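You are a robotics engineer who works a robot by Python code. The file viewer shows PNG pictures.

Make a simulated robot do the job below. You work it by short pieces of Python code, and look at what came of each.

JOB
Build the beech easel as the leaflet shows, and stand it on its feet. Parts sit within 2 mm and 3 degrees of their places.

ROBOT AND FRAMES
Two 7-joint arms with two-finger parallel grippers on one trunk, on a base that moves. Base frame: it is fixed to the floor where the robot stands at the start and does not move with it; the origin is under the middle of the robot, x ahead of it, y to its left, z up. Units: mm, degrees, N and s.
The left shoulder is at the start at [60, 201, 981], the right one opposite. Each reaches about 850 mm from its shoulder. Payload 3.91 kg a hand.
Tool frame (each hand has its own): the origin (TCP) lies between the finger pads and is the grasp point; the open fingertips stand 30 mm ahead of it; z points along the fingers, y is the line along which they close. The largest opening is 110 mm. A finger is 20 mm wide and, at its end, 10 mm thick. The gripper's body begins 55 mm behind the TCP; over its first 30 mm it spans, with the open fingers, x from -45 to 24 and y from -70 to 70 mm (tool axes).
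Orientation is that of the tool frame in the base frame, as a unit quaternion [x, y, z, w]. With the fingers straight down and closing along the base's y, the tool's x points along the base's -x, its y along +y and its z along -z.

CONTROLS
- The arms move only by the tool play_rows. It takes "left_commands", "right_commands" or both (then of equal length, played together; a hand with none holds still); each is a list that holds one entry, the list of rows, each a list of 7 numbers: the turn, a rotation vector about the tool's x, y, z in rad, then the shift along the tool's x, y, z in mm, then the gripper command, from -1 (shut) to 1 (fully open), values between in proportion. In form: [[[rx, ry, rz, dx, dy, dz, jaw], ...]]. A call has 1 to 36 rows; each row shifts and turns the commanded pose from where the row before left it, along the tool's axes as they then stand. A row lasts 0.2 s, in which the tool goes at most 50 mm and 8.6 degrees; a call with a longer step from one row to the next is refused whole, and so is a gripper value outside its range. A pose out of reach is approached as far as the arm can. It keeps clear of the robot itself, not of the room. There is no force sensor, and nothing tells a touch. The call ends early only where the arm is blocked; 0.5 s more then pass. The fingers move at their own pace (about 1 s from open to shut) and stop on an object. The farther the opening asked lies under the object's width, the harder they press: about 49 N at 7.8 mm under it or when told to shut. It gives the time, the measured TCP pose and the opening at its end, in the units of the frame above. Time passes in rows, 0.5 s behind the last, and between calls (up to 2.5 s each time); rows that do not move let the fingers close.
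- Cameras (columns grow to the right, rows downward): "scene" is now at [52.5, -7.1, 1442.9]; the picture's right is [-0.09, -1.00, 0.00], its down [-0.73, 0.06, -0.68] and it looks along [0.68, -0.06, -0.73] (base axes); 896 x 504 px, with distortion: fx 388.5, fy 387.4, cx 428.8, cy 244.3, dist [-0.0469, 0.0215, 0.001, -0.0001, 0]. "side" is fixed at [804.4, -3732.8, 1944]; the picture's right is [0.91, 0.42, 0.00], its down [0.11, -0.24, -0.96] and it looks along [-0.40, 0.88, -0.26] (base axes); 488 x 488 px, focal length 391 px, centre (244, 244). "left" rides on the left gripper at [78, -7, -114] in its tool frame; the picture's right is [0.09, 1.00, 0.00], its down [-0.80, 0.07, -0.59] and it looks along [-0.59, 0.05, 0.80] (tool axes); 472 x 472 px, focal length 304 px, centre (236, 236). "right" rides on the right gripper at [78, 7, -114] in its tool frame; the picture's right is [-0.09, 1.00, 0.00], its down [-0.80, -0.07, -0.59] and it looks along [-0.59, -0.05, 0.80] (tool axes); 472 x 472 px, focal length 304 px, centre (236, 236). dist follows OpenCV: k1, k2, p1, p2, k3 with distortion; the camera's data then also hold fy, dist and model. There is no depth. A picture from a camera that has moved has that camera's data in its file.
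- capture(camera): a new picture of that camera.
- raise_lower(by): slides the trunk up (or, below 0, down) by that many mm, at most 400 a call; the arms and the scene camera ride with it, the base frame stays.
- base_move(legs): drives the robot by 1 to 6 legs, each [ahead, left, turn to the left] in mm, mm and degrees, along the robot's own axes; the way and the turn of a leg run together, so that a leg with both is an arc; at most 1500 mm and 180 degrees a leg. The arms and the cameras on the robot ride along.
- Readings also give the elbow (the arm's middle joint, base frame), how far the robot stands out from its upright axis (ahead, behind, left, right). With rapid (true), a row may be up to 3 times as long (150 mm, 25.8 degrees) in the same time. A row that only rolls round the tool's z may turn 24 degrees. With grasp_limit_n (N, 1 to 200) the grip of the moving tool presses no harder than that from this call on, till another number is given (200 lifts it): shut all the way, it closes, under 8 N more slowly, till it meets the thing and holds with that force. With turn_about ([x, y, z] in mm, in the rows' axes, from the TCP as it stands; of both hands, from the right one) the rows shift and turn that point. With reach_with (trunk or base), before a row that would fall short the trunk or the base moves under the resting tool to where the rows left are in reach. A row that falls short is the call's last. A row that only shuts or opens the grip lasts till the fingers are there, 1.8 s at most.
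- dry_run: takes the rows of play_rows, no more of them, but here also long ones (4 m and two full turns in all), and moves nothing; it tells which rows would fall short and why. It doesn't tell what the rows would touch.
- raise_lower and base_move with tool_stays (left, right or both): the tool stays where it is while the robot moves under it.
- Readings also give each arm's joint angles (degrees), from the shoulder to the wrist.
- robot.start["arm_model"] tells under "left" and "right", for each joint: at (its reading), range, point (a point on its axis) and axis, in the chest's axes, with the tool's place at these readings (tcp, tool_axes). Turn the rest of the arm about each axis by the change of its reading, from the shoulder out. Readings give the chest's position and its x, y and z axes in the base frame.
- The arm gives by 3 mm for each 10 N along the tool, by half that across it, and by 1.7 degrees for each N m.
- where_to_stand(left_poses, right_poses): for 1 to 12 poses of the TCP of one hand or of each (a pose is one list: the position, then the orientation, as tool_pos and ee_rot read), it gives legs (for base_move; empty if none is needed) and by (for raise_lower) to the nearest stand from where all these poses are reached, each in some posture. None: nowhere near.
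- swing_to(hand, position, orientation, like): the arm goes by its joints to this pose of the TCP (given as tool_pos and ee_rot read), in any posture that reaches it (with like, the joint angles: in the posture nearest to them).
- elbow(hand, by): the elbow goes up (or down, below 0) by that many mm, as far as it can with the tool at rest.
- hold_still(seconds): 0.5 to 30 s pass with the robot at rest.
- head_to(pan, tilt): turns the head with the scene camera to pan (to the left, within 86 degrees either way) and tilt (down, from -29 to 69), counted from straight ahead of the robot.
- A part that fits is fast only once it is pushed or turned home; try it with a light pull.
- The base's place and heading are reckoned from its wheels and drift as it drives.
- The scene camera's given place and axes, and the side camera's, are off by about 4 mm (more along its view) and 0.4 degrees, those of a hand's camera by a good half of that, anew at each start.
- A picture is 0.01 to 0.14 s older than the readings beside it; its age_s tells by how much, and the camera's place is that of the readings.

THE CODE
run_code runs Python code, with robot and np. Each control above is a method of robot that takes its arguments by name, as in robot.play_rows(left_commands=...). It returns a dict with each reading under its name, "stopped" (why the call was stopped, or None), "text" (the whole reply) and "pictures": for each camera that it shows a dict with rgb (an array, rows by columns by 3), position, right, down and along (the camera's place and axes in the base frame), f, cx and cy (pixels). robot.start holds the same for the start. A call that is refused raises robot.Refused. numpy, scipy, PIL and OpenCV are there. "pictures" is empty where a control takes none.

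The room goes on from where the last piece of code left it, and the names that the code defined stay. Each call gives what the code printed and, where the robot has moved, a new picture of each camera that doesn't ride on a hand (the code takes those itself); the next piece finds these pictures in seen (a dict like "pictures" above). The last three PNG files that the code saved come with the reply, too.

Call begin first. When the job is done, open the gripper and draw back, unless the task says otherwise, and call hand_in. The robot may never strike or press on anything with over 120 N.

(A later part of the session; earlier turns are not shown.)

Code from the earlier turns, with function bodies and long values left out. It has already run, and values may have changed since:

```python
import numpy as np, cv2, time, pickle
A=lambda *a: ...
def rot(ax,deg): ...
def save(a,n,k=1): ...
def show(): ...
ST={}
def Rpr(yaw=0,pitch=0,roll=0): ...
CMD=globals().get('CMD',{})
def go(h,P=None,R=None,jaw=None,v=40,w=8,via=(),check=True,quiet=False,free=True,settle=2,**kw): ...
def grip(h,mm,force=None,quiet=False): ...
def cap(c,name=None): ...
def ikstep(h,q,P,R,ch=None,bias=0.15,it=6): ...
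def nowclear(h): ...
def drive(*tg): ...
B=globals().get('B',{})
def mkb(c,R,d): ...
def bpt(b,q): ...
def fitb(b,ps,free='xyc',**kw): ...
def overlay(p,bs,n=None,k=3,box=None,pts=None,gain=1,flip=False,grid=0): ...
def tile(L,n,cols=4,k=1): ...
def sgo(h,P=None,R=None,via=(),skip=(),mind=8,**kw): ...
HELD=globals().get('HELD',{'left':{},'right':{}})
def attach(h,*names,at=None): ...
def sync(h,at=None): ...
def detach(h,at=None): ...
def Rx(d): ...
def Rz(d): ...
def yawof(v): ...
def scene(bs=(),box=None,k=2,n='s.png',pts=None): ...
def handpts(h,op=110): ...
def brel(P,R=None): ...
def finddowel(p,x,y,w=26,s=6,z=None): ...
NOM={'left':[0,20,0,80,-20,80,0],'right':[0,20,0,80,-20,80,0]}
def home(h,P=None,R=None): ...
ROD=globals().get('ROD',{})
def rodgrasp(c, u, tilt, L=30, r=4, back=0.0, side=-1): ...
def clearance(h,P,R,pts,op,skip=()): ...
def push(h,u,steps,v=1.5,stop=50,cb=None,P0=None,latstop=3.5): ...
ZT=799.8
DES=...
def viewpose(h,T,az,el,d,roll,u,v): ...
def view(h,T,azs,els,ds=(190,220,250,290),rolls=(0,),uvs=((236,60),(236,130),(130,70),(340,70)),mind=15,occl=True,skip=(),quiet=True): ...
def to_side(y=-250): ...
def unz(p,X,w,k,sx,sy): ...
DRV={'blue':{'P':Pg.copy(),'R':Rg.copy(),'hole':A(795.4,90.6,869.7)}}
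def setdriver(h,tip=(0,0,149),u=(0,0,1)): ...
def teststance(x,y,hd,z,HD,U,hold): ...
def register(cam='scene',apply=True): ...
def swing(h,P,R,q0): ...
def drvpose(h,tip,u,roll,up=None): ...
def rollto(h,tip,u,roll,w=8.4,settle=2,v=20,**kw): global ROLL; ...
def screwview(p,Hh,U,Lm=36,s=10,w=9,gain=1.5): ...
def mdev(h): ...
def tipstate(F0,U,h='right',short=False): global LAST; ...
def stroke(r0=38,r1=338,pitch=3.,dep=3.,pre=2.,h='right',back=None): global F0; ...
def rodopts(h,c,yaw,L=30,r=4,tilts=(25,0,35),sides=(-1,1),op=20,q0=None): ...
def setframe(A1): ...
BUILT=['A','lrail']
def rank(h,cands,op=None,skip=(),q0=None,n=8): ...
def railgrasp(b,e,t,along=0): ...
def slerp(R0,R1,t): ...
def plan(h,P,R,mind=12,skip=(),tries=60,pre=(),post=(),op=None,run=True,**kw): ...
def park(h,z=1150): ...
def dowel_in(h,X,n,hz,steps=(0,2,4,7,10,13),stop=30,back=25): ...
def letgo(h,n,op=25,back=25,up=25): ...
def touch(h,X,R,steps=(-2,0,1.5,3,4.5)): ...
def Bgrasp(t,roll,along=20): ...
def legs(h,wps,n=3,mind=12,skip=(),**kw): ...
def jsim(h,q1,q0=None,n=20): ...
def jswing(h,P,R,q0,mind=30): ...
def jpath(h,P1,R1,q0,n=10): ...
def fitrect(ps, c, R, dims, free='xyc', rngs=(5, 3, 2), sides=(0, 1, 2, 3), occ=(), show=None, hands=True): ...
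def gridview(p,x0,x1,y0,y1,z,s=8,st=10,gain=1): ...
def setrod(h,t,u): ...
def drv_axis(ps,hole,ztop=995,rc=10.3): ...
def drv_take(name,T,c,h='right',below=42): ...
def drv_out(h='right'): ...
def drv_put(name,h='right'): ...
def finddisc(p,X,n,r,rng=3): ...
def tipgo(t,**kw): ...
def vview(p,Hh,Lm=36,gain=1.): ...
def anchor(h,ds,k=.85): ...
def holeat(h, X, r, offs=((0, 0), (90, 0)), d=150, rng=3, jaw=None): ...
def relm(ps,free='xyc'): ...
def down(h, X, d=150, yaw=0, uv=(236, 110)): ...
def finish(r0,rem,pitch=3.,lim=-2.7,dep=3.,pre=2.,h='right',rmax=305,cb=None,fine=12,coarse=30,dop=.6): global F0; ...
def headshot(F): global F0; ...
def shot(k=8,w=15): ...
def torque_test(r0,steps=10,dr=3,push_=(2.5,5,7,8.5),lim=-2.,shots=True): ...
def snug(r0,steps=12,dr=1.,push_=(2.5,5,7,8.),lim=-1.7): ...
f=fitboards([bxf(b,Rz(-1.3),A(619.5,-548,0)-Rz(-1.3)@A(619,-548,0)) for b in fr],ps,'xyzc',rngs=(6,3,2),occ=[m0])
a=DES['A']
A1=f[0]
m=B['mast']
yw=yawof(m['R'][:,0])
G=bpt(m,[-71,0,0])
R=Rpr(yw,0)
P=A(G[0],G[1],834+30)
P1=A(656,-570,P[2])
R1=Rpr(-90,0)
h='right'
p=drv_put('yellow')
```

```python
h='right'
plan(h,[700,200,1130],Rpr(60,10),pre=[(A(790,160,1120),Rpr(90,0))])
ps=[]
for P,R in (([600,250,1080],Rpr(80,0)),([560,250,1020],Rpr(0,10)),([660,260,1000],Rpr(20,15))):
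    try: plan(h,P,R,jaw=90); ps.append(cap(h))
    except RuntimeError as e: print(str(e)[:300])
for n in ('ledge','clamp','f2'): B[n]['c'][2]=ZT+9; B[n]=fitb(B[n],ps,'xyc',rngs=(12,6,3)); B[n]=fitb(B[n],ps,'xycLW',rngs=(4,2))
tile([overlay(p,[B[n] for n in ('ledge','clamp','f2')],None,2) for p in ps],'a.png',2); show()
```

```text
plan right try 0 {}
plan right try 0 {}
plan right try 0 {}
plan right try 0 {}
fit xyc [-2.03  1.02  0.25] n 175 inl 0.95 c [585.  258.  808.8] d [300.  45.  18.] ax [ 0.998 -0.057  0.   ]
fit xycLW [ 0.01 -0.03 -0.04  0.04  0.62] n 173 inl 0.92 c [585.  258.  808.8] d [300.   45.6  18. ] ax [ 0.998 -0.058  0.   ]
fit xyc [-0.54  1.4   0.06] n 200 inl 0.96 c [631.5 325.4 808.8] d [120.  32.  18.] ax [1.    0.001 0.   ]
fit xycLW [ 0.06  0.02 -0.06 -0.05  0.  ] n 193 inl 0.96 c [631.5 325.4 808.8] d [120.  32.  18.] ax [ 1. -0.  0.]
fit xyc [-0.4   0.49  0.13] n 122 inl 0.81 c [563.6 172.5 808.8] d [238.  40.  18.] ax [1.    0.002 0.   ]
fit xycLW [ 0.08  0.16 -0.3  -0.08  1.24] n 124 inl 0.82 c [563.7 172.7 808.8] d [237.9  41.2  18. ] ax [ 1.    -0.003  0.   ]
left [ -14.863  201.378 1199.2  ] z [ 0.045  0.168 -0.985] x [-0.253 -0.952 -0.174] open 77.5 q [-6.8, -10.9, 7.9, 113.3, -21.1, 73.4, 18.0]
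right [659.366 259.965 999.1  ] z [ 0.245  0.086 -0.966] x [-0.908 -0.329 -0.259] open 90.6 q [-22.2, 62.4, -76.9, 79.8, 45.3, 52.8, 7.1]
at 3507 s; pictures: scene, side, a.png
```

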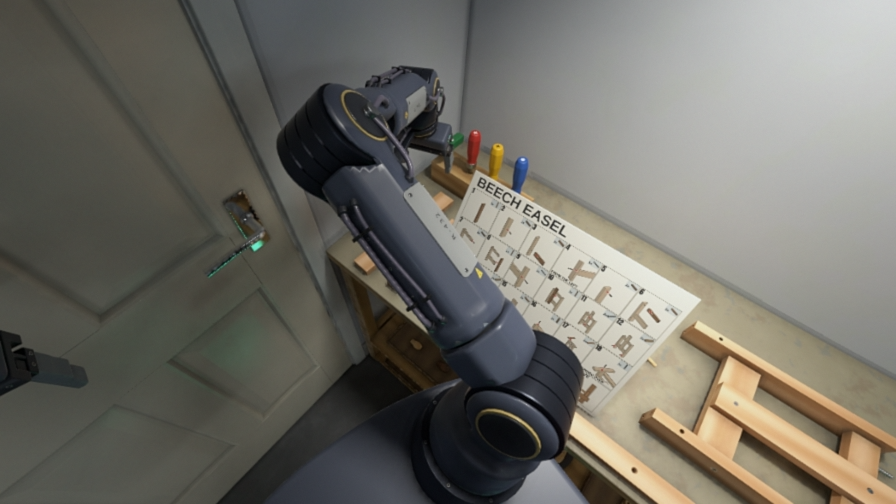

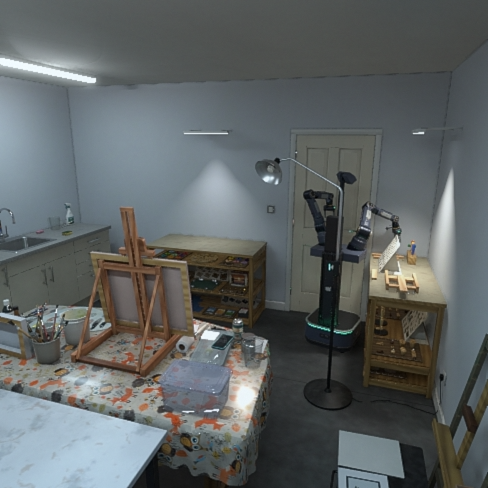

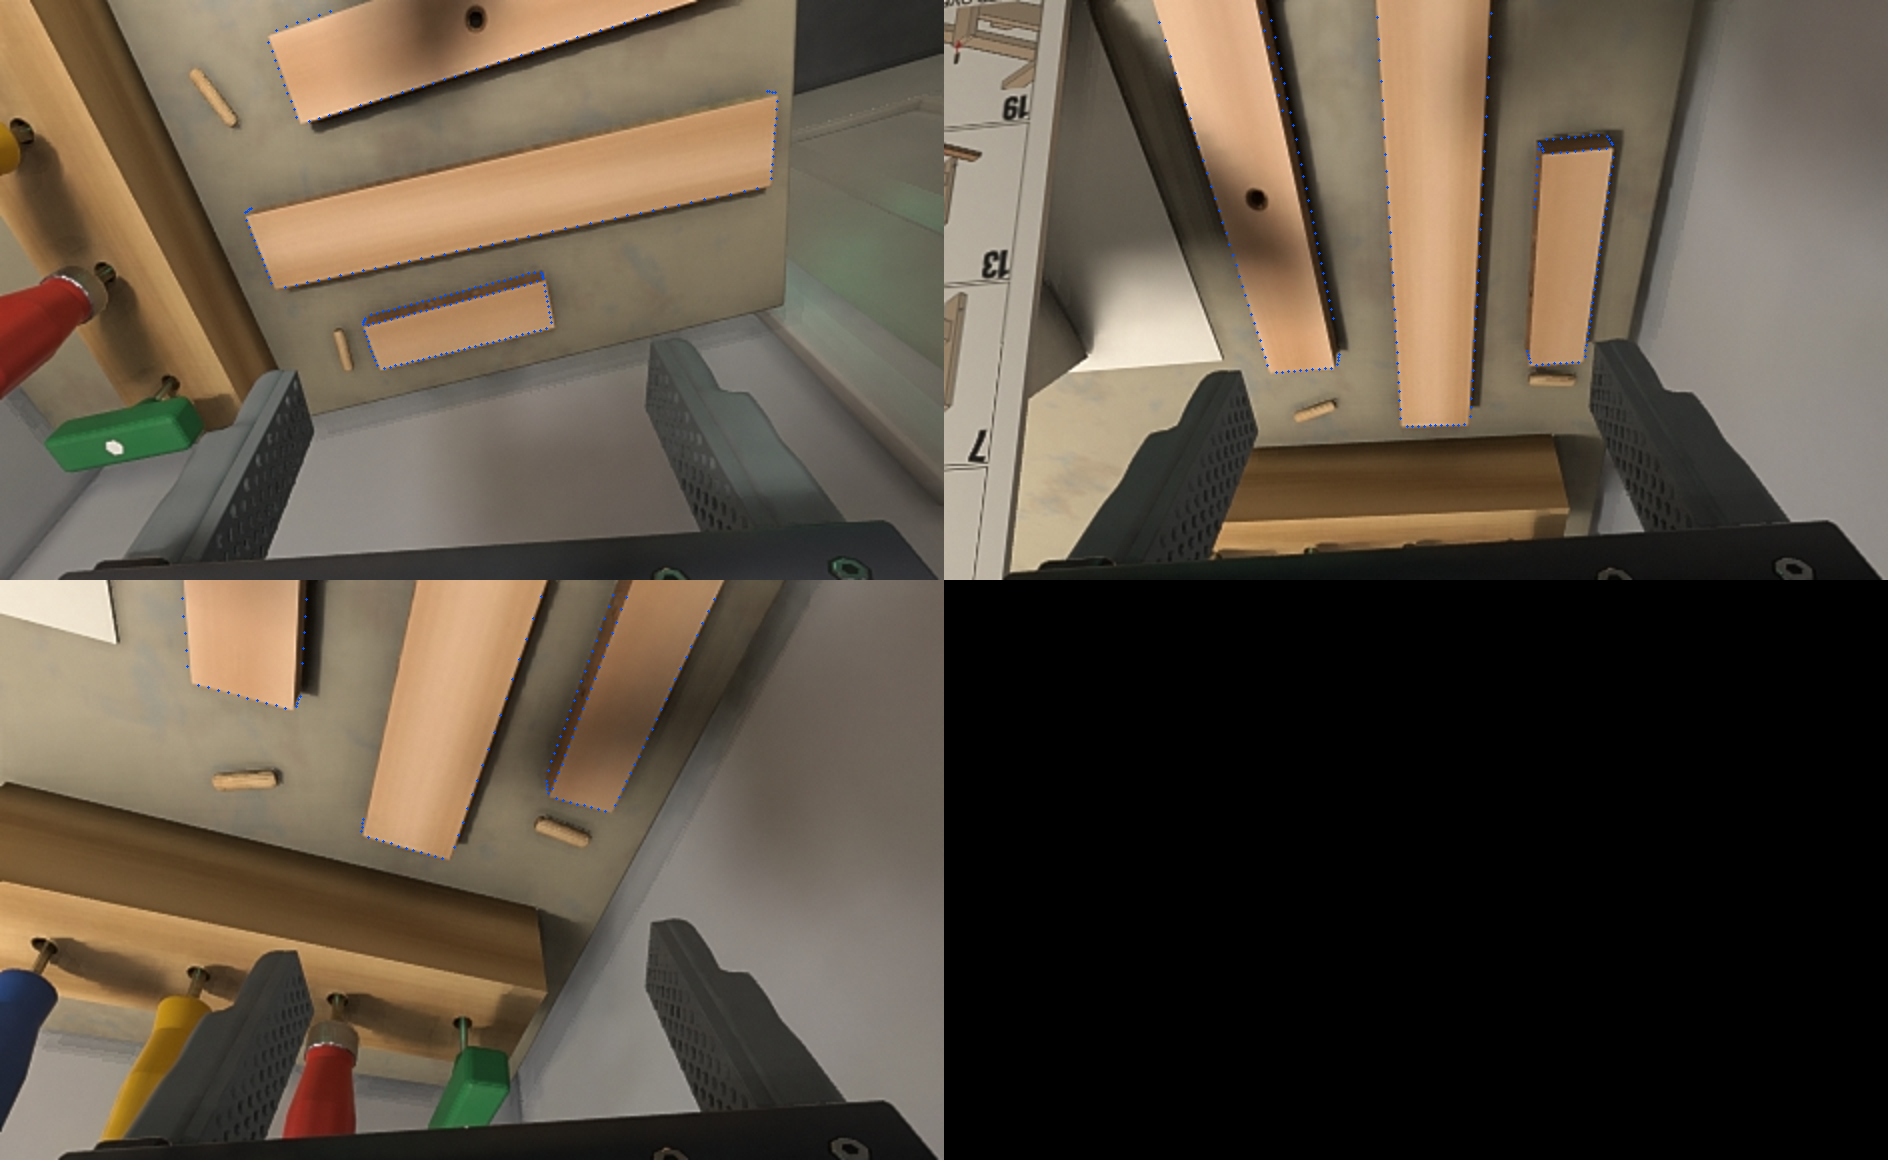

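```python
B['ledge']['d']=A(300,45,18); B['f2']['d']=A(238,40,18); B['clamp']['d']=A(120,32,18)
for p in ps[1:]: print(finddowel(p,729,167)[0],finddowel(p,715,323)[0])
b=B['ledge']; yw=yawof(b['R'][:,0]); q0=A(ST['right_joint angles'])
rank(h,[('ledge',A(585,258,ZT+32),Rpr(yw,0))],op=62,skip=['ledge','table'])
rank(h,[((x,y,yaw),A(x,y,ZT+32),Rpr(yaw,0)) for x,y in ((447,-660),(500,-600),(545,-790),(830,-400),(830,-600)) for yaw in (-90,90,0)],op=62,skip=['table'],q0=[120,40,0,100,0,40,0])
```

```text
(np.float64(725.83), np.float64(169.33), np.float64(111.0)) (np.float64(713.17), np.float64(325.67), np.float64(84.0))
(np.float64(726.67), np.float64(170.33), np.float64(111.0)) (np.float64(693.17), np.float64(324.67), np.float64(90.0))
right ledge 0.0 {'clamp': (5, 'hand'), 'f2': (19, 'hand'), 'door': (46, 'hand')} [15, 58, -6, 78, -22, 40, 77] [529, 66, 1276]
right (447, -660, -90) 0.0 {'B': (37, 'hand'), 'urail': (59, 'hand'), 'leaflet': (112, 'upper')} [126, 63, -44, 75, 69, 60, -24] [558, -412, 1191]
right (447, -660, 90) 201.9 {'B': (37, 'hand'), 'urail': (59, 'hand'), 'mast': (103, 'fore')} [129, 51, -4, 84, 31, 40, -172] [546, -395, 1260]
right (447, -660, 0) 0.0 {'B': (54, 'hand'), 'urail': (81, 'hand'), 'leaflet': (112, 'upper')} [127, 63, -44, 75, 69, 60, -114] [557, -412, 1191]
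right (500, -600, -90) 0.0 {'B': (-10, 'hand'), 'urail': (51, 'hand'), 'mast': (68, 'hand')} [120, 54, -36, 87, 63, 50, -19] [579, -373, 1236]
right (500, -600, 90) 120.6 {'B': (-10, 'hand'), 'urail': (51, 'hand'), 'lrail': (67, 'hand')} [129, 47, -3, 89, 31, 35, -172] [544, -384, 1282]
right (500, -600, 0) 0.0 {'B': (25, 'hand'), 'urail': (47, 'hand'), 'lrail': (55, 'hand')} [120, 54, -36, 87, 63, 50, -109] [579, -373, 1236]
right (545, -790, -90) 106.7 {'mast': (34, 'hand'), 'B': (64, 'hand'), 'urail': (79, 'hand')} [129, 78, -50, 28, 68, 76, 5] [536, -436, 1108]
right (545, -790, 90) 200.7 {'mast': (34, 'hand'), 'B': (47, 'hand'), 'urail': (67, 'hand')} [129, 82, -38, 12, 56, 78, -167] [531, -437, 1085]
right (545, -790, 0) 195.8 {'B': (28, 'hand'), 'urail': (40, 'hand'), 'mast': (51, 'hand')} [129, 83, -48, 11, 66, 80, -77] [529, -438, 1079]
right (830, -400, -90) 0.0 {'A': (3, 'hand'), 'lrail': (48, 'hand'), 'back': (65, 'hand')} [99, 50, -3, 62, 8, 48, 61] [627, -286, 1245]
right (830, -400, 90) 0.0 {'A': (3, 'hand'), 'lrail': (48, 'hand'), 'back': (65, 'hand')} [105, 51, 9, 62, -5, 48, -112] [615, -312, 1245]
right (830, -400, 0) 0.0 {'A': (43, 'hand'), 'lrail': (64, 'hand'), 'leaflet': (72, 'fore')} [102, 50, 4, 62, 0, 48, -25] [620, -301, 1246]
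right (830, -600, -90) 20.6 {'A': (3, 'hand'), 'leaflet': (36, 'upper'), 'urail': (52, 'hand')} [116, 78, -9, 3, 18, 82, 49] [589, -385, 1096]
right (830, -600, 90) 297.5 {'leaflet': (-4, 'upper'), 'A': (0, 'fore'), 'lrail': (24, 'fore')} [111, 92, 23, 2, -14, 98, -135] [583, -360, 1011]
right (830, -600, 0) 286.5 {'A': (-16, 'fore'), 'leaflet': (13, 'upper'), 'lrail': (23, 'fore')} [115, 93, 8, 2, 1, 96, -41] [569, -376, 1010]
at 3507 s; pictures: none, as the robot has not moved
```

```python
h='right'; b=B['ledge']; yw=yawof(b['R'][:,0]); R=Rpr(yw,0); P=bpt(b,[-20,0,0]); P[2]=ZT+33
plan(h,P+[0,0,60],R,jaw=58); anchor(h,[mdev(h)],.6); p=cap(h); B['ledge']=b=fitb(b,[p],'yc',rngs=(4,2)); P[:2]=bpt(b,[-20,0,0])[:2]
sgo(h,P,R,v=10,mind=2,quiet=True,skip=['table']); grip(h,0); attach(h,'ledge'); go(h,P+[0,0,60],R,v=15); sync(h)
print(nowclear(h))
def carry_out(h,tg):
    w=plan(h,*tg,run=False,pre=[(A(520,255,1000),Rpr(0,5)),(A(480,240,1150),Rpr(20,10))],mind=15); legs(h,w,1)
carry_out(h,brel([400,-240,1220],Rpr(-30,10)))
```

```text
plan right try 0 {}
fit yc [-0.64  0.  ] n 46 inl 1.0 c [585.  257.4 808.8] d [300.  45.  18.] ax [ 0.998 -0.057  0.   ]
right opening 44.7 dev [ 0.8  0.4 -0.5] [ 0.  -0.1  0.2]
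right at [565.2 259.1 893.2] err [0.2 0.6 0.4] rot [-0.1 -0.1  0.2] open 44.7 elb [ 330.  141. 1266.] 
{'leaflet': (59, 'hand'), 'table': (60, 'held'), 'door': (44, 'hand'), 'block': (27, 'held'), 'red': (46, 'held'), 'green': (29, 'held'), 'yellow': (69, 'held'), 'f2': (56, 'hand'), 'clamp': (49, 'hand')}
plan right try 0 {}
[-39.2, 65.2, -79.6, 89.9, 46.8, 62.5, 34.5] [ 267.   98. 1330.] {}
[-58.1, 54.5, -92.5, 89.0, 33.5, 72.7, 24.5] [ 222.   11. 1398.] {}
right at [ 458.4  146.7 1218.4] err [ 0.7 -2.6 -1.6] rot [ 0.5 -0.1  0.2] open 44.7 elb [ 227. -111. 1451.] DEVIATES
[-83.0, 40.5, -108.4, 99.4, 20.0, 74.9, 3.0] [ 227. -111. 1451.] {}
at 3517 s; pictures: scene, side
```

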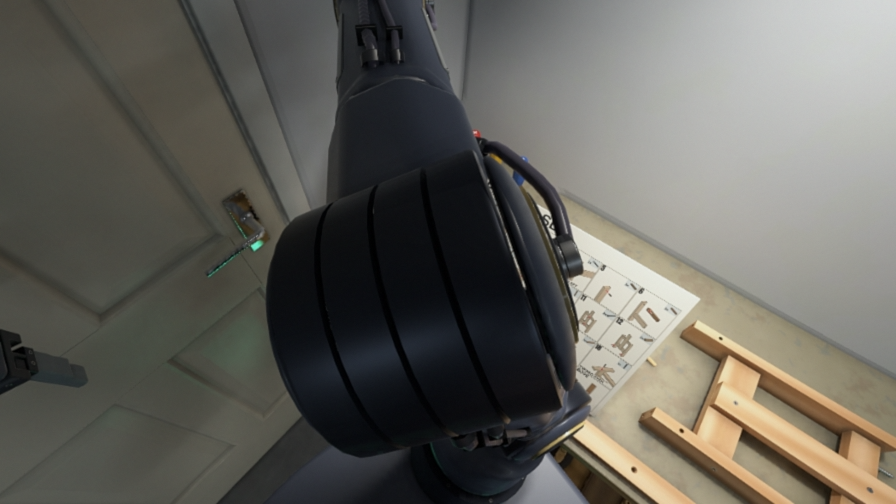

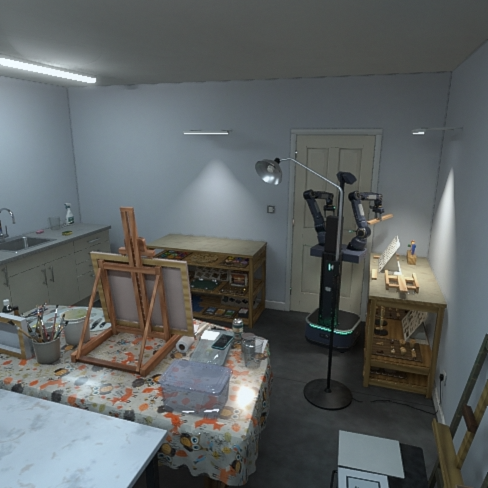

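```python
jswing(h,*brel([380,-300,1240],Rpr(-40,10)),[15,10,0,100,-20,70,50])
drive((120,-310,75)); register(); sync(h)
def putflat(h,n,x,y,R,via=(),op=None):
    b=HELD[h][n]; c=A(x,y,ZT+b['d'][2]/2); P=c-R@b['c']
    w=plan(h,P+[0,0,70],R,run=False,pre=list(via),mind=15); legs(h,w,1); anchor(h,[mdev(h)],.7)
    sgo(h,P+[0,0,4],R,v=15,quiet=True,mind=2,skip=['table']); go(h,P+[0,0,-1.5],R,v=2,free=False); grip(h,op or b['d'][1]+14); detach(h,(P,R)); go(h,P+[0,0,70],R,v=20,quiet=True)
putflat(h,'ledge',447,-665,Rpr(-90,0),via=[(A(640,-330,1220),Rpr(-20,10))]); print(B['ledge'])
```

```text
jswing [  3.  -3.   9.  96. -27.  82.  48.] 0.0 {}
None [-7.4, -3.3, -0.9, 96.5, -27.2, 82.5, 47.7] 44.7
base (array([ 116.5, -309.2]), np.float64(75.3), 1130.8)
register n 222 shift [-0.01  1.86 -0.08] med res 0.21
plan right try 0 {}
[13.5, -32.5, -27.2, 103.8, -37.8, 85.3, 52.3] [ 339. -484. 1412.] {}
[18.8, -64.5, -100.9, 111.8, -67.6, 51.5, 71.4] [ 213. -569. 1301.] {}
right at [ 447.3 -645.3  832.8] err [ 0.2 -0.1  1.7] rot [-0.2  0.1 -0. ] open 44.9 elb [ 234. -596. 1259.] 
right opening 58.4 dev [0.2 0.7 0.4] [-0.2  0.1 -0. ]
{'c': array([ 447. , -665. ,  808.8]), 'R': array([[-0.001,  1.   , -0.001],
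       [-1.   , -0.001,  0.   ],
       [ 0.   ,  0.001,  1.   ]]), 'd': array([300.,  45.,  18.])}
at 3536 s; pictures: scene, side
```

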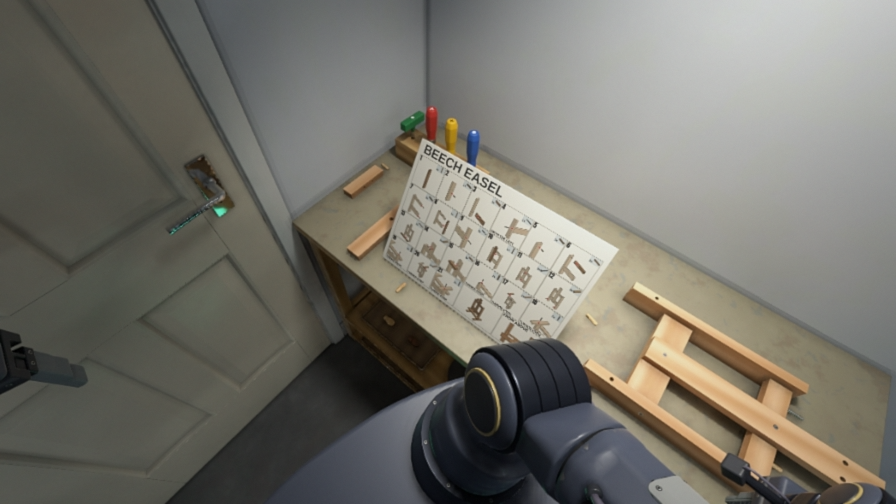

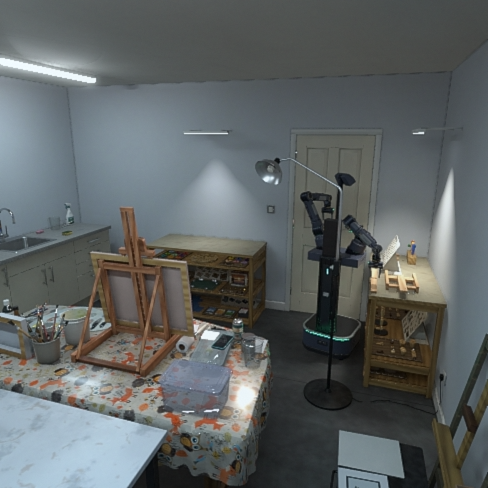

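```python
w=plan(h,*brel([380,-300,1240],Rpr(-40,10)),run=False,pre=[(A(500,-600,1050),Rpr(-70,5)),(A(640,-330,1220),Rpr(-20,10))]); legs(h,w,1)
home(h,*brel([400,-240,1270],Rpr(0,25))); drive((125,-170,75)); register(); register()
def dowelsearch(h,c,yaw,op=18,n=6,q0=None,pitches=(0,10,20,30,40,50),dys=(-25,-15,0,15,25),leans=(-12,-6,0,6,12)):
    out=[]
    for s in (0,180):
      for dy in dys:
        u=Rz(yaw+s+dy)@A(1,0,0)
        for t in pitches:
          for sd in (-1,1):
            for ln in leans:
                P,R,_=rodgrasp(A(c[0],c[1],ZT+4),u,t,30,4,11 if t>5 else 5,sd); Q=rot(u,ln); c3=A(c[0],c[1],ZT+4); P=c3+Q@(P-c3); R=Q@R
                P[2]+=ZT-min((P+handpts(h,8)[:24]@R.T)[:,2])
                far=np.array([P-R[:,2]*205]*7); far[:6]+=[0,0,1500]
                cl=clearance(h,P,R,far,op,skip=['table','clamp']); k=min(cl,key=lambda k:cl[k][0]); out.append((round(cl[k][0],1)-abs(dy)*.2-abs(ln)*.3,round(cl[k][0],1),k,yaw+s+dy,t,sd,ln,P,R))
    out.sort(key=lambda o:-o[0]); res=[]
    for o in out[:60]:
        q,e,pts=ikstep(h,NOM[h] if q0 is None else q0,o[-2],o[-1],it=50); cl=clearance(h,o[-2],o[-1],pts,op,skip=['table','clamp']); k=min(cl,key=lambda k:cl[k][0])
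        if e<1 and cl[k][0]>2: res.append(o); print(o[1:7],'arm',k,round(cl[k][0]),cl[k][1],q.round())
        if len(res)>=n: break
    return res
r1=dowelsearch(h,(713.2,325.7),86)
rank(h,[(('D2',pt),A(726,170,ZT+3)-Rpr(21,pt)[:,2]*30,Rpr(21,pt)) for pt in (10,20,30)],op=42,skip=['table'])
rank(h,[(('drag',pt),A(631,325,ZT+18)-Rpr(90,pt)@A(10,0,30),Rpr(90,pt)) for pt in (5,12,20)],op=40,skip=['clamp'])
```

```text
plan right try 0 {}
[30.9, -52.5, -71.3, 115.0, -53.3, 65.6, 57.1] [ 216. -505. 1370.] {}
[18.6, -30.4, -25.6, 103.3, -35.1, 83.4, 49.7] [ 336. -467. 1422.] {}
[-1.3, -2.6, 5.5, 96.2, -27.2, 82.3, 48.4] [ 433. -344. 1446.] {}
right home None [-7.4, -8.5, 8.2, 101.6, -25.3, 68.0, 16.9]
base (array([ 124.6, -166.4]), np.float64(75.22), 1131.3)
register n 172 shift [-0.85 -2.47  0.01] med res 0.21
register n 173 shift [ 0.01 -0.02  0.  ] med res 0.21
(np.float64(14.5), 'green', 61, 40, -1, -12) arm green 14 hand [  5.  66. -34.  82.  -7. -12.   4.]
(np.float64(6.1), 'green', 61, 30, 1, -6) arm leaflet 2 fore [  26.   60.    2.   75.  -74.   16. -131.]
(np.float64(5.9), 'green', 61, 40, -1, -6) arm leaflet 5 fore [ 13.  62. -24.  82. -13. -11.   4.]
(np.float64(4.1), 'green', 71, 30, -1, -12) arm green 4 hand [ 15.  62. -18.  76. -38.   5.  15.]
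(np.float64(5.3), 'door', 61, 30, -1, -12) arm door 5 hand [ 10.  64. -24.  75. -47.   8.  38.]
(np.float64(3.0), 'door', 71, 20, -1, -12) arm door 3 hand [ 20.  63.  -7.  67. -40.  25.  11.]
right ('D2', 10) 0.0 {'leaflet': (-18, 'fore'), 'blue': (7, 'hand'), 'block': (13, 'hand')} [29, 51, -9, 84, -29, 28, 43] [582, 9, 1289]
right ('D2', 20) 0.0 {'leaflet': (-49, 'fore'), 'block': (14, 'hand'), 'f2': (15, 'hand')} [19, 51, -22, 92, -41, 12, 63] [548, 40, 1300]
right ('D2', 30) 0.0 {'leaflet': (-47, 'fore'), 'f2': (11, 'hand'), 'block': (14, 'hand')} [3, 60, -43, 99, -16, -6, 51] [479, 102, 1285]
right ('drag', 5) 0.0 {'door': (2, 'hand'), 'table': (18, 'hand'), 'green': (61, 'hand')} [18, 64, -1, 59, -21, 49, -21] [546, 80, 1239]
right ('drag', 12) 0.0 {'door': (14, 'hand'), 'table': (18, 'hand'), 'leaflet': (53, 'fore')} [20, 60, 0, 67, -19, 38, -24] [555, 64, 1255]
right ('drag', 20) 0.0 {'table': (18, 'hand'), 'door': (27, 'hand'), 'leaflet': (30, 'fore')} [23, 57, 1, 74, -15, 26, -28] [566, 46, 1265]
at 3547 s; pictures: scene, side
```

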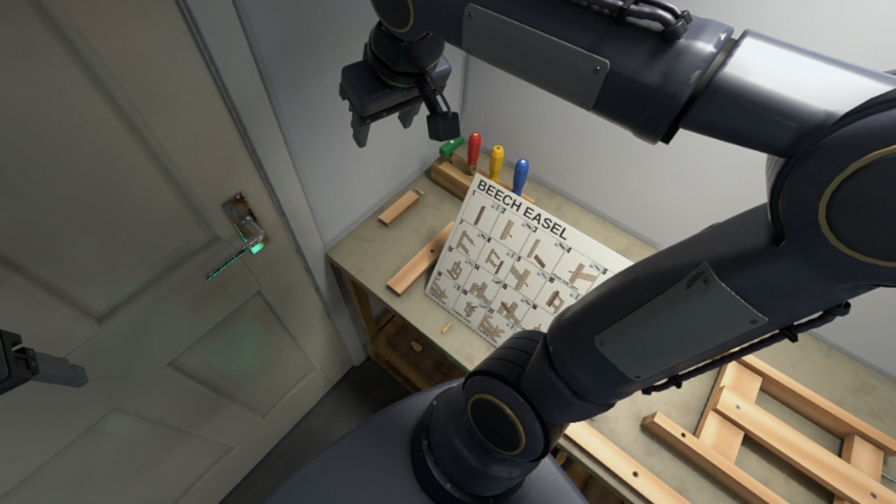

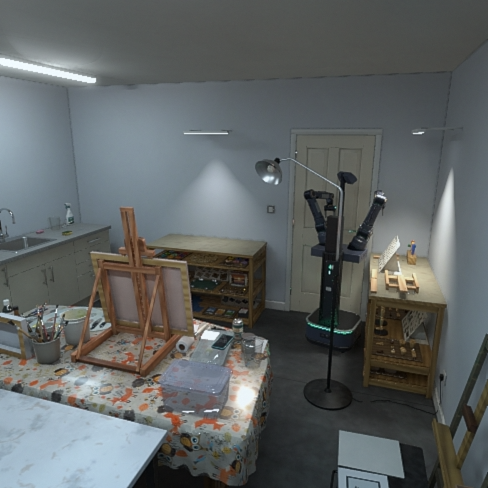

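```python
h='right'; R=Rpr(90,14); X=A(625,320,ZT+18); P=X-R@A(10,0,30)
w=plan(h,P+[0,0,25],R,run=False,op=40,pre=[(A(520,220,1150),Rpr(70,10))]); legs(h,w,1,jaw=40); anchor(h,[mdev(h)],.7)
p=cap(h); B['clamp']=fitb(B['clamp'],[p],'xyc',rngs=(5,2))
sgo(h,P+[0,0,3],R,v=8,skip=['clamp'],quiet=True); push(h,[0,0,-1],[3,5,7],stop=9)
go(h,CMD[h][0]+[0,-55,0],v=3,free=False); go(h,CMD[h][0]+[0,-10,70],v=15,quiet=True)
B['clamp']['c'][1]-=55; p=cap(h); B['clamp']=fitb(B['clamp'],[p],'xyc',rngs=(14,6,2)); overlay(p,[B['clamp']],'a.png',2)
r2=dowelsearch(h,(726.2,169.8),111,n=4)
```

```text
plan right try 0 {'door': (22, 'hand'), 'clamp': (25, 'hand')}
[0.0, 14.4, 0.8, 93.0, -23.8, 64.0, 13.4] [ 466. -108. 1439.] {}
[22.1, 54.8, 4.0, 73.0, -23.2, 35.8, -20.4] [ 558.   46. 1278.] {'table': (42, 'hand'), 'door': (23, 'hand'), 'clamp': (24, 'hand')}
fit xyc [-0.42  0.46  0.  ] n 77 inl 1.0 c [631.1 325.9 808.8] d [120.  32.  18.] ax [1. 0. 0.]
cmd 3.0 went 1.3 F~6 lat [0.2 0.4 0. ] rot [ 0.1 -0.1  0. ] 39.9
cmd 5.0 went 1.5 F~13 lat [0.2 0.5 0. ] rot [ 0.1 -0.1  0. ] 39.9
right at [624.6 270.3 851.4] err [-0.3  2.5  3.9] rot [ 0.6 -0.1 -0.1] open 39.5 elb [ 574.   21. 1287.] 
fit xyc [-0.22  4.8   0.94] n 87 inl 1.0 c [630.9 275.7 808.8] d [120.  32.  18.] ax [1.    0.016 0.   ]
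(np.float64(11.9), 'f2', 291, 30, -1, 12) arm f2 12 hand [ 17.  64. -15.  68. -45.  58. 155.]
(np.float64(11.8), 'f2', 316, 40, -1, 0) arm f2 12 hand [ 17.  66. -10.  68. -57.  63. 138.]
(np.float64(11.8), 'f2', 316, 40, 1, 0) arm f2 12 hand [ 21.  66.  -3.  68. -64.  66. -40.]
(np.float64(11.5), 'block', 306, 30, 1, 6) arm block 12 hand [ 23.  61.  -4.  72. -57.  58. -34.]
at 3561 s; pictures: scene, side, a.png
```

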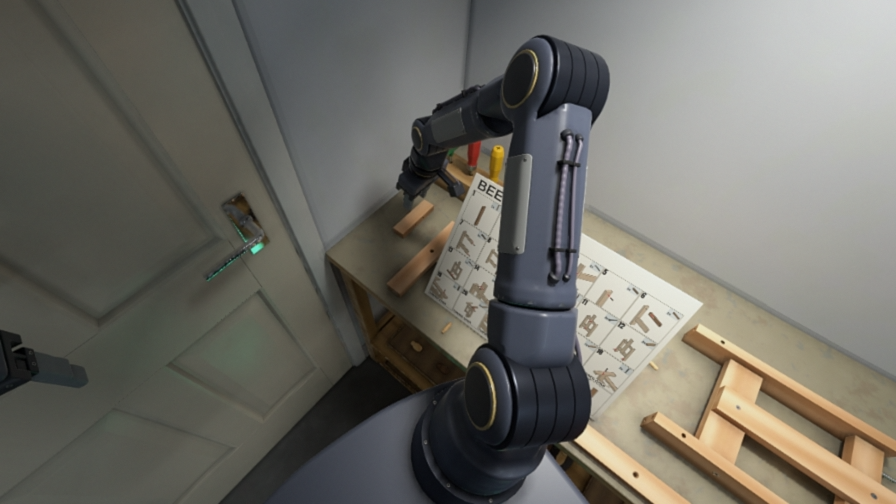

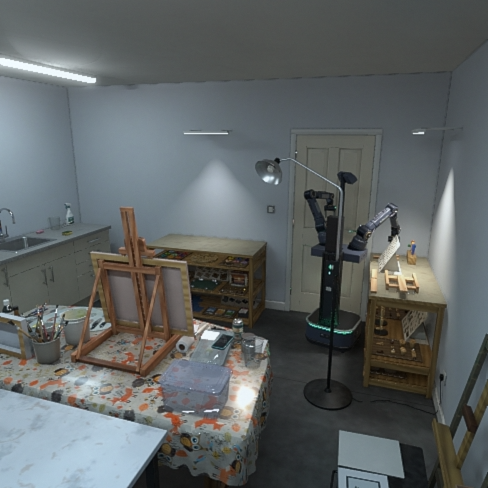

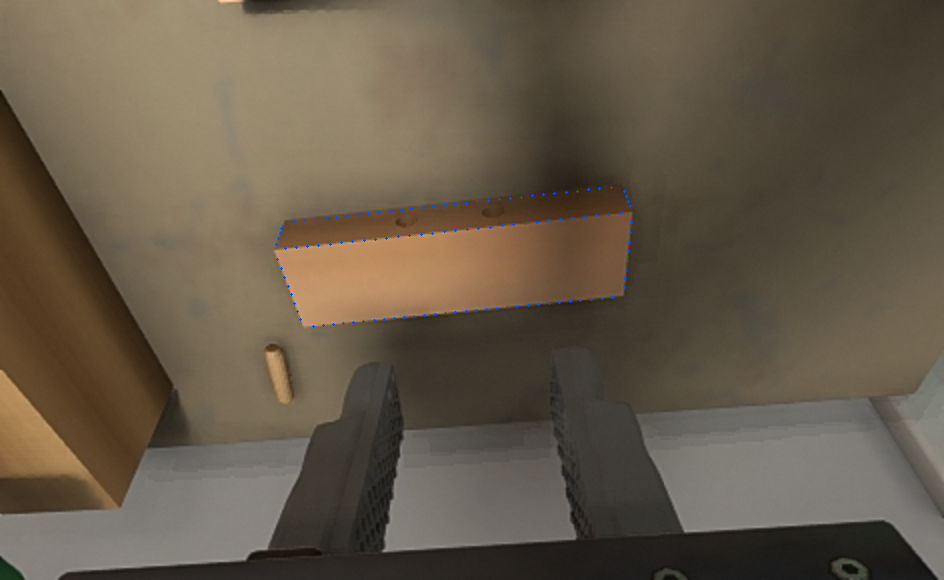

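```python
def leangrasp(h,c,yaw,t,sd,ln,back=11):
    u=Rz(yaw)@A(1,0,0); c3=A(c[0],c[1],ZT+4); P,R,_=rodgrasp(c3,u,t,30,4,back,sd); Q=rot(u,ln); P=c3+Q@(P-c3); R=Q@R
    P[2]+=ZT-min((P+handpts(h,8)[:24]@R.T)[:,2]); return P,R,c3,u
def leanpick(h,c,yaw,t,sd,ln,op=18,pre=(),refine=True):
    P,R,c3,u=leangrasp(h,c,yaw,t,sd,ln)
    w=plan(h,P-R[:,2]*45,R,run=False,op=op,pre=list(pre),mind=10); legs(h,w,2,mind=6,jaw=op); anchor(h,[mdev(h)],.7); p=cap(h)
    if refine:
        (x,y,th),a=finddowel(p,c[0],c[1],w=22); print('dowel',x,y,th); save(a,'a.png',2); assert np.hypot(x-c[0],y-c[1])<4; P,R,c3,u=leangrasp(h,(x,y),yaw,t,sd,ln)
    sgo(h,P-R[:,2]*7+[0,0,1],R,v=10,mind=5,quiet=True,skip=['table']); go(h,P+[0,0,-.3],R,v=2,free=False); w=grip(h,0)
    go(h,P-R[:,2]*50+[0,0,8],R,v=12,quiet=True); print('held',ST[h+'_opening']); ROD[h]={'tip':R.T@(c3+u*15-P),'u':R.T@u,'L':30,'r':4}
    return P,R
P2,R2=leanpick(h,(726.2,169.8),306,30,1,6)
p=cap(h); save(p['rgb'],'b.png',2)
```

```text
plan right try 2 {'leaflet': (5, 'hand'), 'block': (28, 'hand'), 'red': (27, 'hand'), 'f2': (21, 'hand')}
[19.9, 42.6, -0.9, 85.3, -27.9, 38.2, -20.1] [ 545.    5. 1337.] {'leaflet': (6, 'hand')}
[16.2, 43.6, -4.3, 82.3, -32.1, 43.8, -19.7] [ 533.   18. 1337.] {'leaflet': (12, 'hand')}
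[16.8, 46.2, -4.4, 75.4, -37.9, 63.8, -33.8] [ 537.   26. 1327.] {'leaflet': (20, 'hand')}
[15.3, 49.4, -8.4, 72.5, -45.7, 76.6, -47.2] [ 536.   41. 1315.] {'leaflet': (17, 'hand'), 'red': (29, 'hand'), 'yellow': (44, 'hand')}
[15.8, 53.4, -8.6, 73.1, -47.3, 68.0, -42.3] [ 536.   54. 1297.] {'leaflet': (34, 'hand'), 'block': (36, 'hand'), 'red': (28, 'hand'), 'green': (42, 'hand')}
[15.9, 57.8, -9.6, 73.4, -49.8, 58.9, -36.5] [ 538.   67. 1273.] {'leaflet': (44, 'hand'), 'table': (35, 'hand'), 'block': (28, 'hand'), 'red': (32, 'hand'), 'green': (39, 'hand'), 'f2': (20, 'hand')}
dowel 727.53 168.3 108.0
right at [718.9 176.5 831.9] err [-0.3  1.5  2. ] rot [0.1 0.  0.1] open 17.8 elb [ 548.   71. 1248.] 
right opening 5.8 dev [-0.9  0.6  0.9] [ 0.   0.3 -0. ]
held 5.8
at 3572 s; pictures: scene, side, a.png, b.png
```

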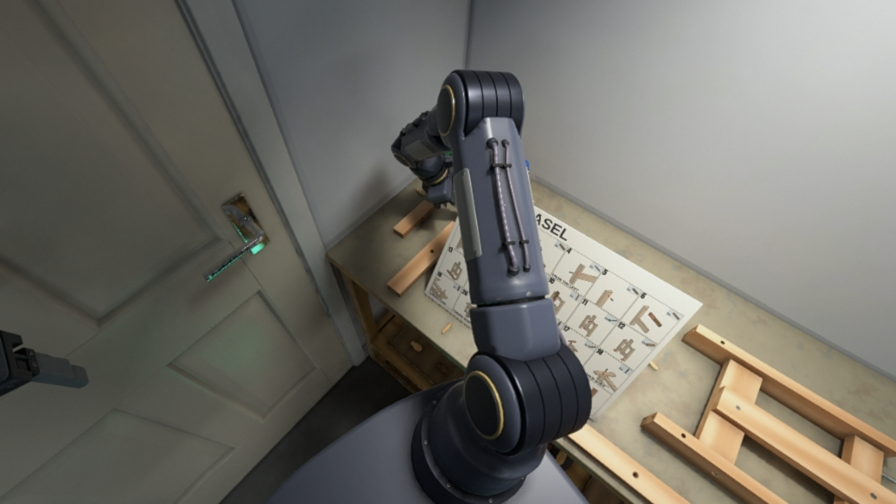

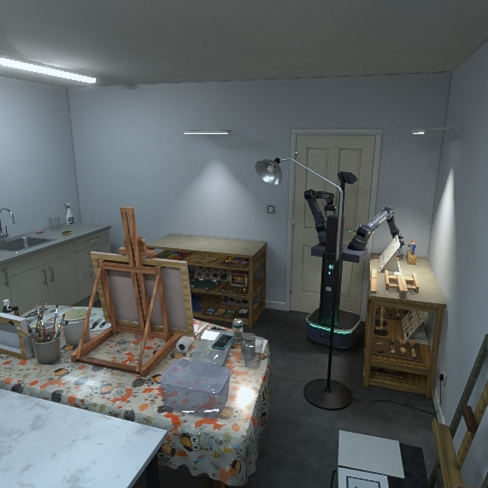

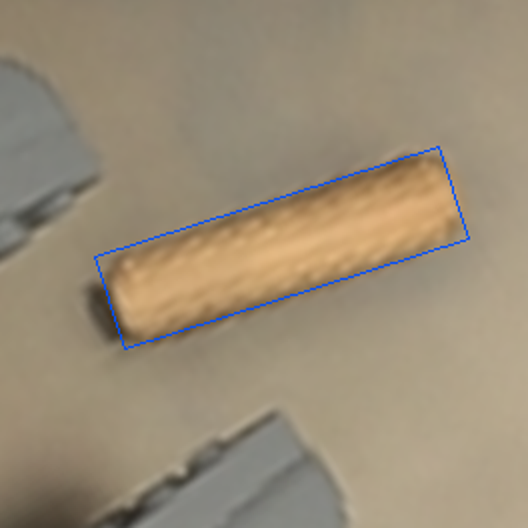

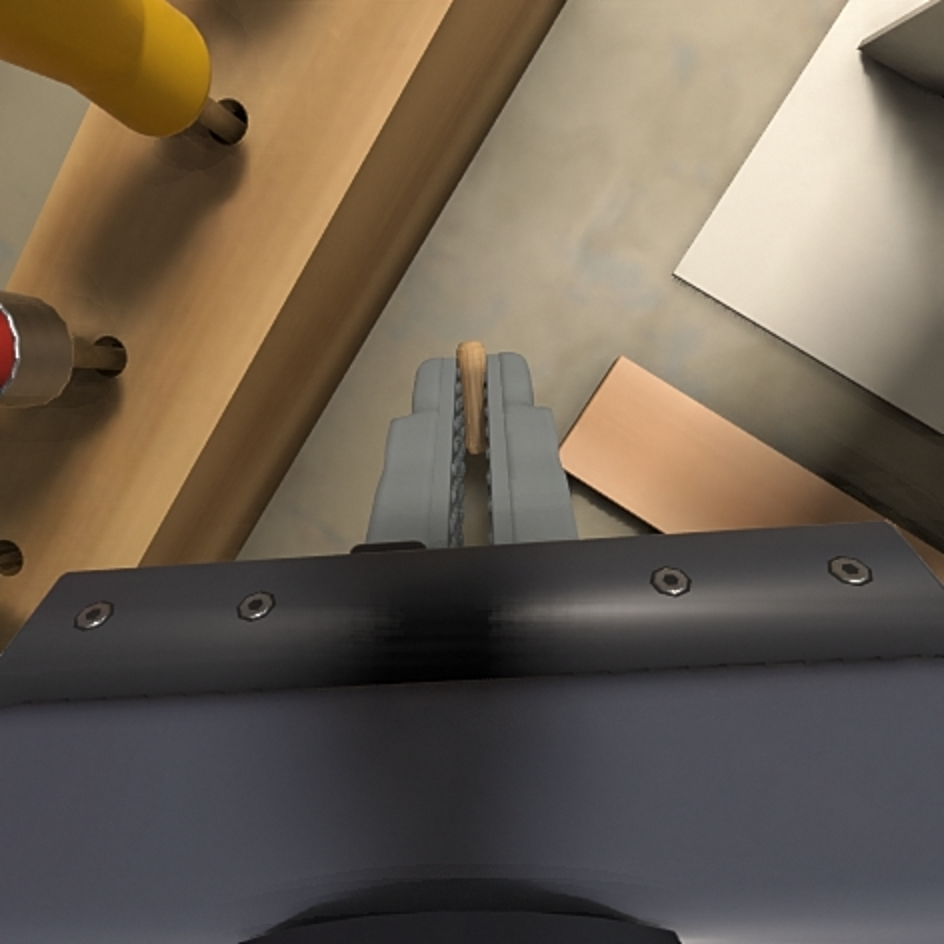

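```python
OUT=[(A(640,255,960),Rpr(100,-5)),(A(560,240,1150),Rpr(80,5)),(A(720,-80,1200),Rpr(70,0))]
def leanput(h,c,yaw,t,sd,pre=(),op=20):
    P,R,c3,u=leangrasp(h,c,yaw,t,sd,0)
    w=plan(h,P+[0,0,70],R,run=False,pre=list(pre),mind=15); legs(h,w,1,mind=8); anchor(h,[mdev(h)],.7)
    sgo(h,P+[0,0,5],R,v=15,mind=3,quiet=True,skip=['table']); go(h,P+[0,0,.3],R,v=2,free=False); grip(h,12,quiet=True); grip(h,op,quiet=True); go(h,P+[0,0,70],R,v=15,quiet=True)
    p=cap(h); (x,y,th),a=finddowel(p,c[0],c[1]); print('lies at',x,y,th); save(p['rgb'],'b.png',1); return x,y,th
DW={}; DW['D2']=leanput(h,(800,-332),270,30,1,pre=OUT+[(A(790,-300,1100),Rpr(80,-15))])
```

```text
plan right try 0 {'leaflet': (24, 'hand')}
[18.5, 45.8, 1.4, 71.3, -26.2, 63.1, -29.5] [ 543.   21. 1326.] {'leaflet': (31, 'hand')}
[6.7, 21.6, 3.3, 80.6, -21.2, 72.6, -3.9] [ 484.  -72. 1422.] {}
[32.6, -2.9, -19.1, 85.4, -13.4, 81.5, -46.6] [ 434. -202. 1452.] {}
[56.5, 14.5, -36.4, 80.2, -6.9, 66.9, -90.8] [ 521. -164. 1417.] {}
[57.2, 40.2, -38.1, 88.1, -15.0, 35.3, -81.9] [ 619. -116. 1312.] {'A': (35, 'hand')}
right at [ 801.5 -322.1  833.1] err [ 1.5 -0.5  2. ] rot [-0.  -0.  -0.3] open 5.8 elb [ 642. -112. 1260.] 
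lies at 800.83 -334.0 93.0
at 3590 s; pictures: scene, side, b.png
```

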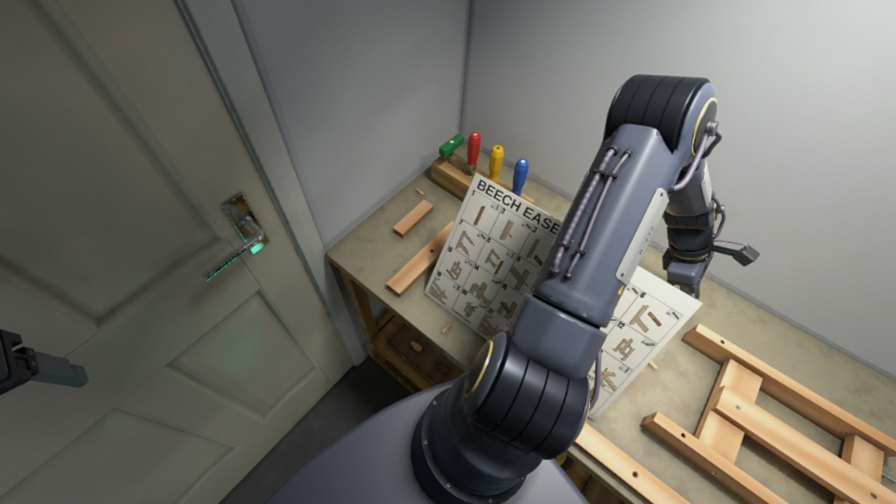

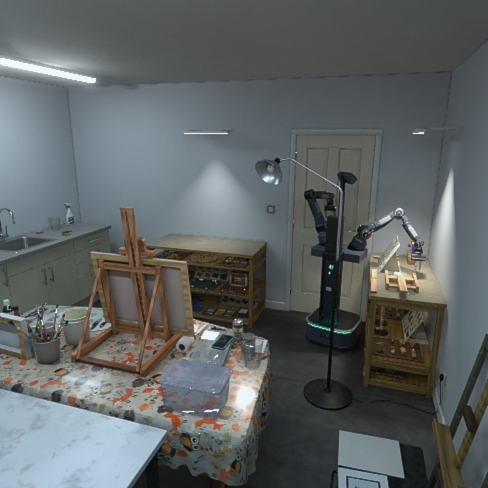

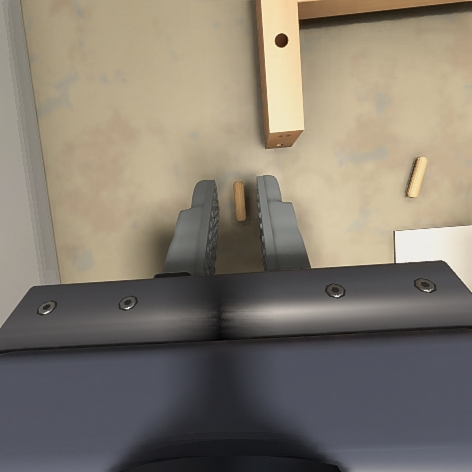

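```python
w=plan(h,*OUT[1],run=False,pre=[(A(790,-300,1100),Rpr(80,-15)),OUT[2]],mind=15); legs(h,w,1,mind=8)
c=(713.2,325.7); q0=A(ST['right_joint angles'])
rank(h,[((y,t,ln),*leangrasp(h,c,y,t,-1,ln)[:2]) for y,t,ln in ((61,40,-12),(56,35,-8),(51,35,-6),(51,40,-4),(56,40,-6),(46,40,0),(51,45,0))],op=20,skip=['table'],q0=q0)
```

```text
plan right try 0 {}
right at [ 792.3 -299.7 1103. ] err [2.3 0.3 3. ] rot [ 0.   0.2 -0.2] open 20.1 elb [ 523. -166. 1415.] DEVIATES
[58.8, 14.3, -33.6, 79.3, -7.6, 68.0, -90.5] [ 523. -166. 1415.] {}
[34.1, -2.8, -17.7, 84.9, -13.2, 82.1, -46.2] [ 438. -203. 1451.] {}
[7.0, 21.4, 3.9, 80.4, -21.7, 72.8, -3.7] [ 485.  -74. 1420.] {}
right (61, 40, -12) 0.0 {'green': (14, 'hand'), 'clamp': (17, 'hand'), 'f2': (20, 'hand')} [6, 66, -32, 82, -3, -12, -1] [488, 114, 1251]
right (56, 35, -8) 0.0 {'green': (7, 'hand'), 'door': (9, 'hand'), 'clamp': (21, 'hand')} [5, 66, -33, 78, -30, -2, 32] [487, 114, 1253]
right (51, 35, -6) 0.0 {'door': (5, 'hand'), 'green': (8, 'hand'), 'clamp': (20, 'hand')} [4, 66, -34, 78, -32, -1, 42] [481, 118, 1252]
right (51, 40, -4) 0.0 {'door': (14, 'hand'), 'green': (16, 'hand'), 'clamp': (17, 'hand')} [5, 66, -33, 82, -5, -10, 15] [485, 116, 1252]
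right (56, 40, -6) 0.0 {'green': (11, 'hand'), 'clamp': (18, 'hand'), 'door': (18, 'hand')} [8, 65, -30, 82, -7, -11, 8] [499, 107, 1254]
right (46, 40, 0) 0.0 {'door': (13, 'hand'), 'clamp': (16, 'hand'), 'green': (23, 'hand')} [5, 66, -33, 81, -5, -9, 20] [486, 115, 1252]
right (51, 45, 0) 0.0 {'leaflet': (1, 'fore'), 'f2': (10, 'hand'), 'clamp': (15, 'hand')} [14, 63, -20, 85, 5, -19, -4] [529, 88, 1253]
at 3597 s; pictures: scene, side
```

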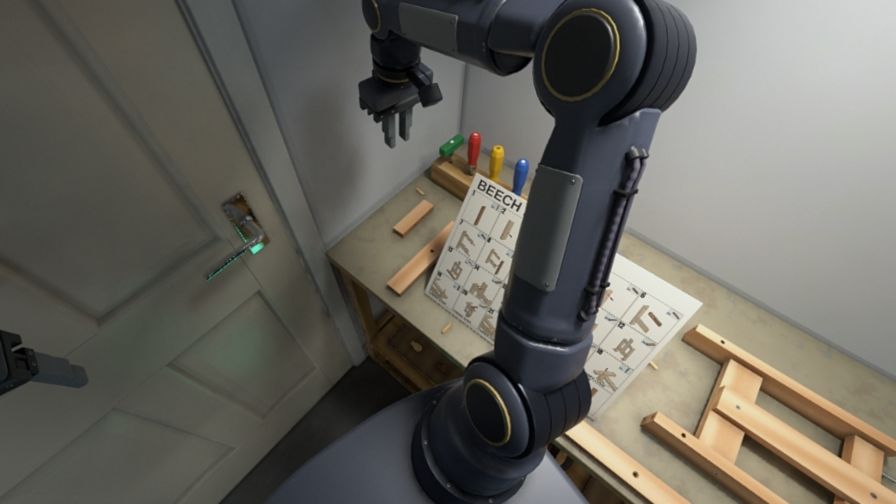

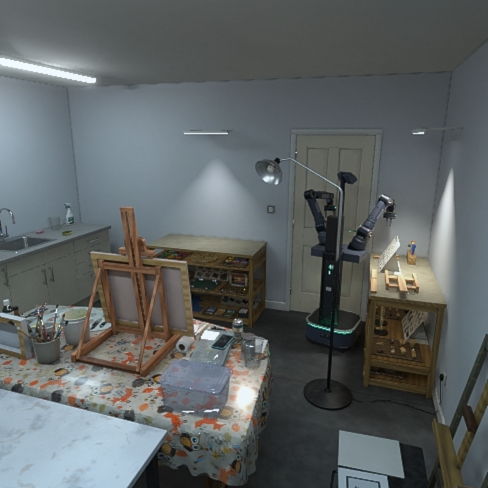

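```python
cc=A(713.2,325.7)-Rz(86-90)[:2,0]*47
P,R,c3,u=leangrasp(h,cc,86,20,-1,0,back=9)
rank(h,[('wide',P,R)],op=108,skip=['table'],q0=A(ST['right_joint angles']))
w=plan(h,P-R[:,2]*50,R,run=False,op=108,mind=10); legs(h,w,2,mind=6,jaw=108); anchor(h,[mdev(h)],.7); p=cap(h)
(x,y,th),a=finddowel(p,713.2,325.7,w=20); print(x,y,th); tile([a,p['rgb']],'a.png',k=2)
```

```text
right wide 0.0 {'leaflet': (12, 'fore'), 'green': (23, 'hand'), 'block': (24, 'hand')} [27, 61, 2, 68, -16, 27, -28] [580, 44, 1242]
plan right try 0 {'leaflet': (21, 'hand'), 'green': (23, 'hand')}
[17.3, 33.4, 2.6, 84.6, -20.7, 46.6, -12.7] [ 526.  -29. 1378.] {'leaflet': (44, 'hand')}
[28.4, 52.4, 5.7, 75.2, -20.2, 29.2, -24.2] [ 579.   15. 1281.] {'leaflet': (27, 'fore'), 'door': (41, 'hand'), 'block': (29, 'hand'), 'green': (22, 'hand'), 'clamp': (35, 'hand')}
715.87 325.7 81.0
at 3599 s; pictures: scene, side, a.png
```

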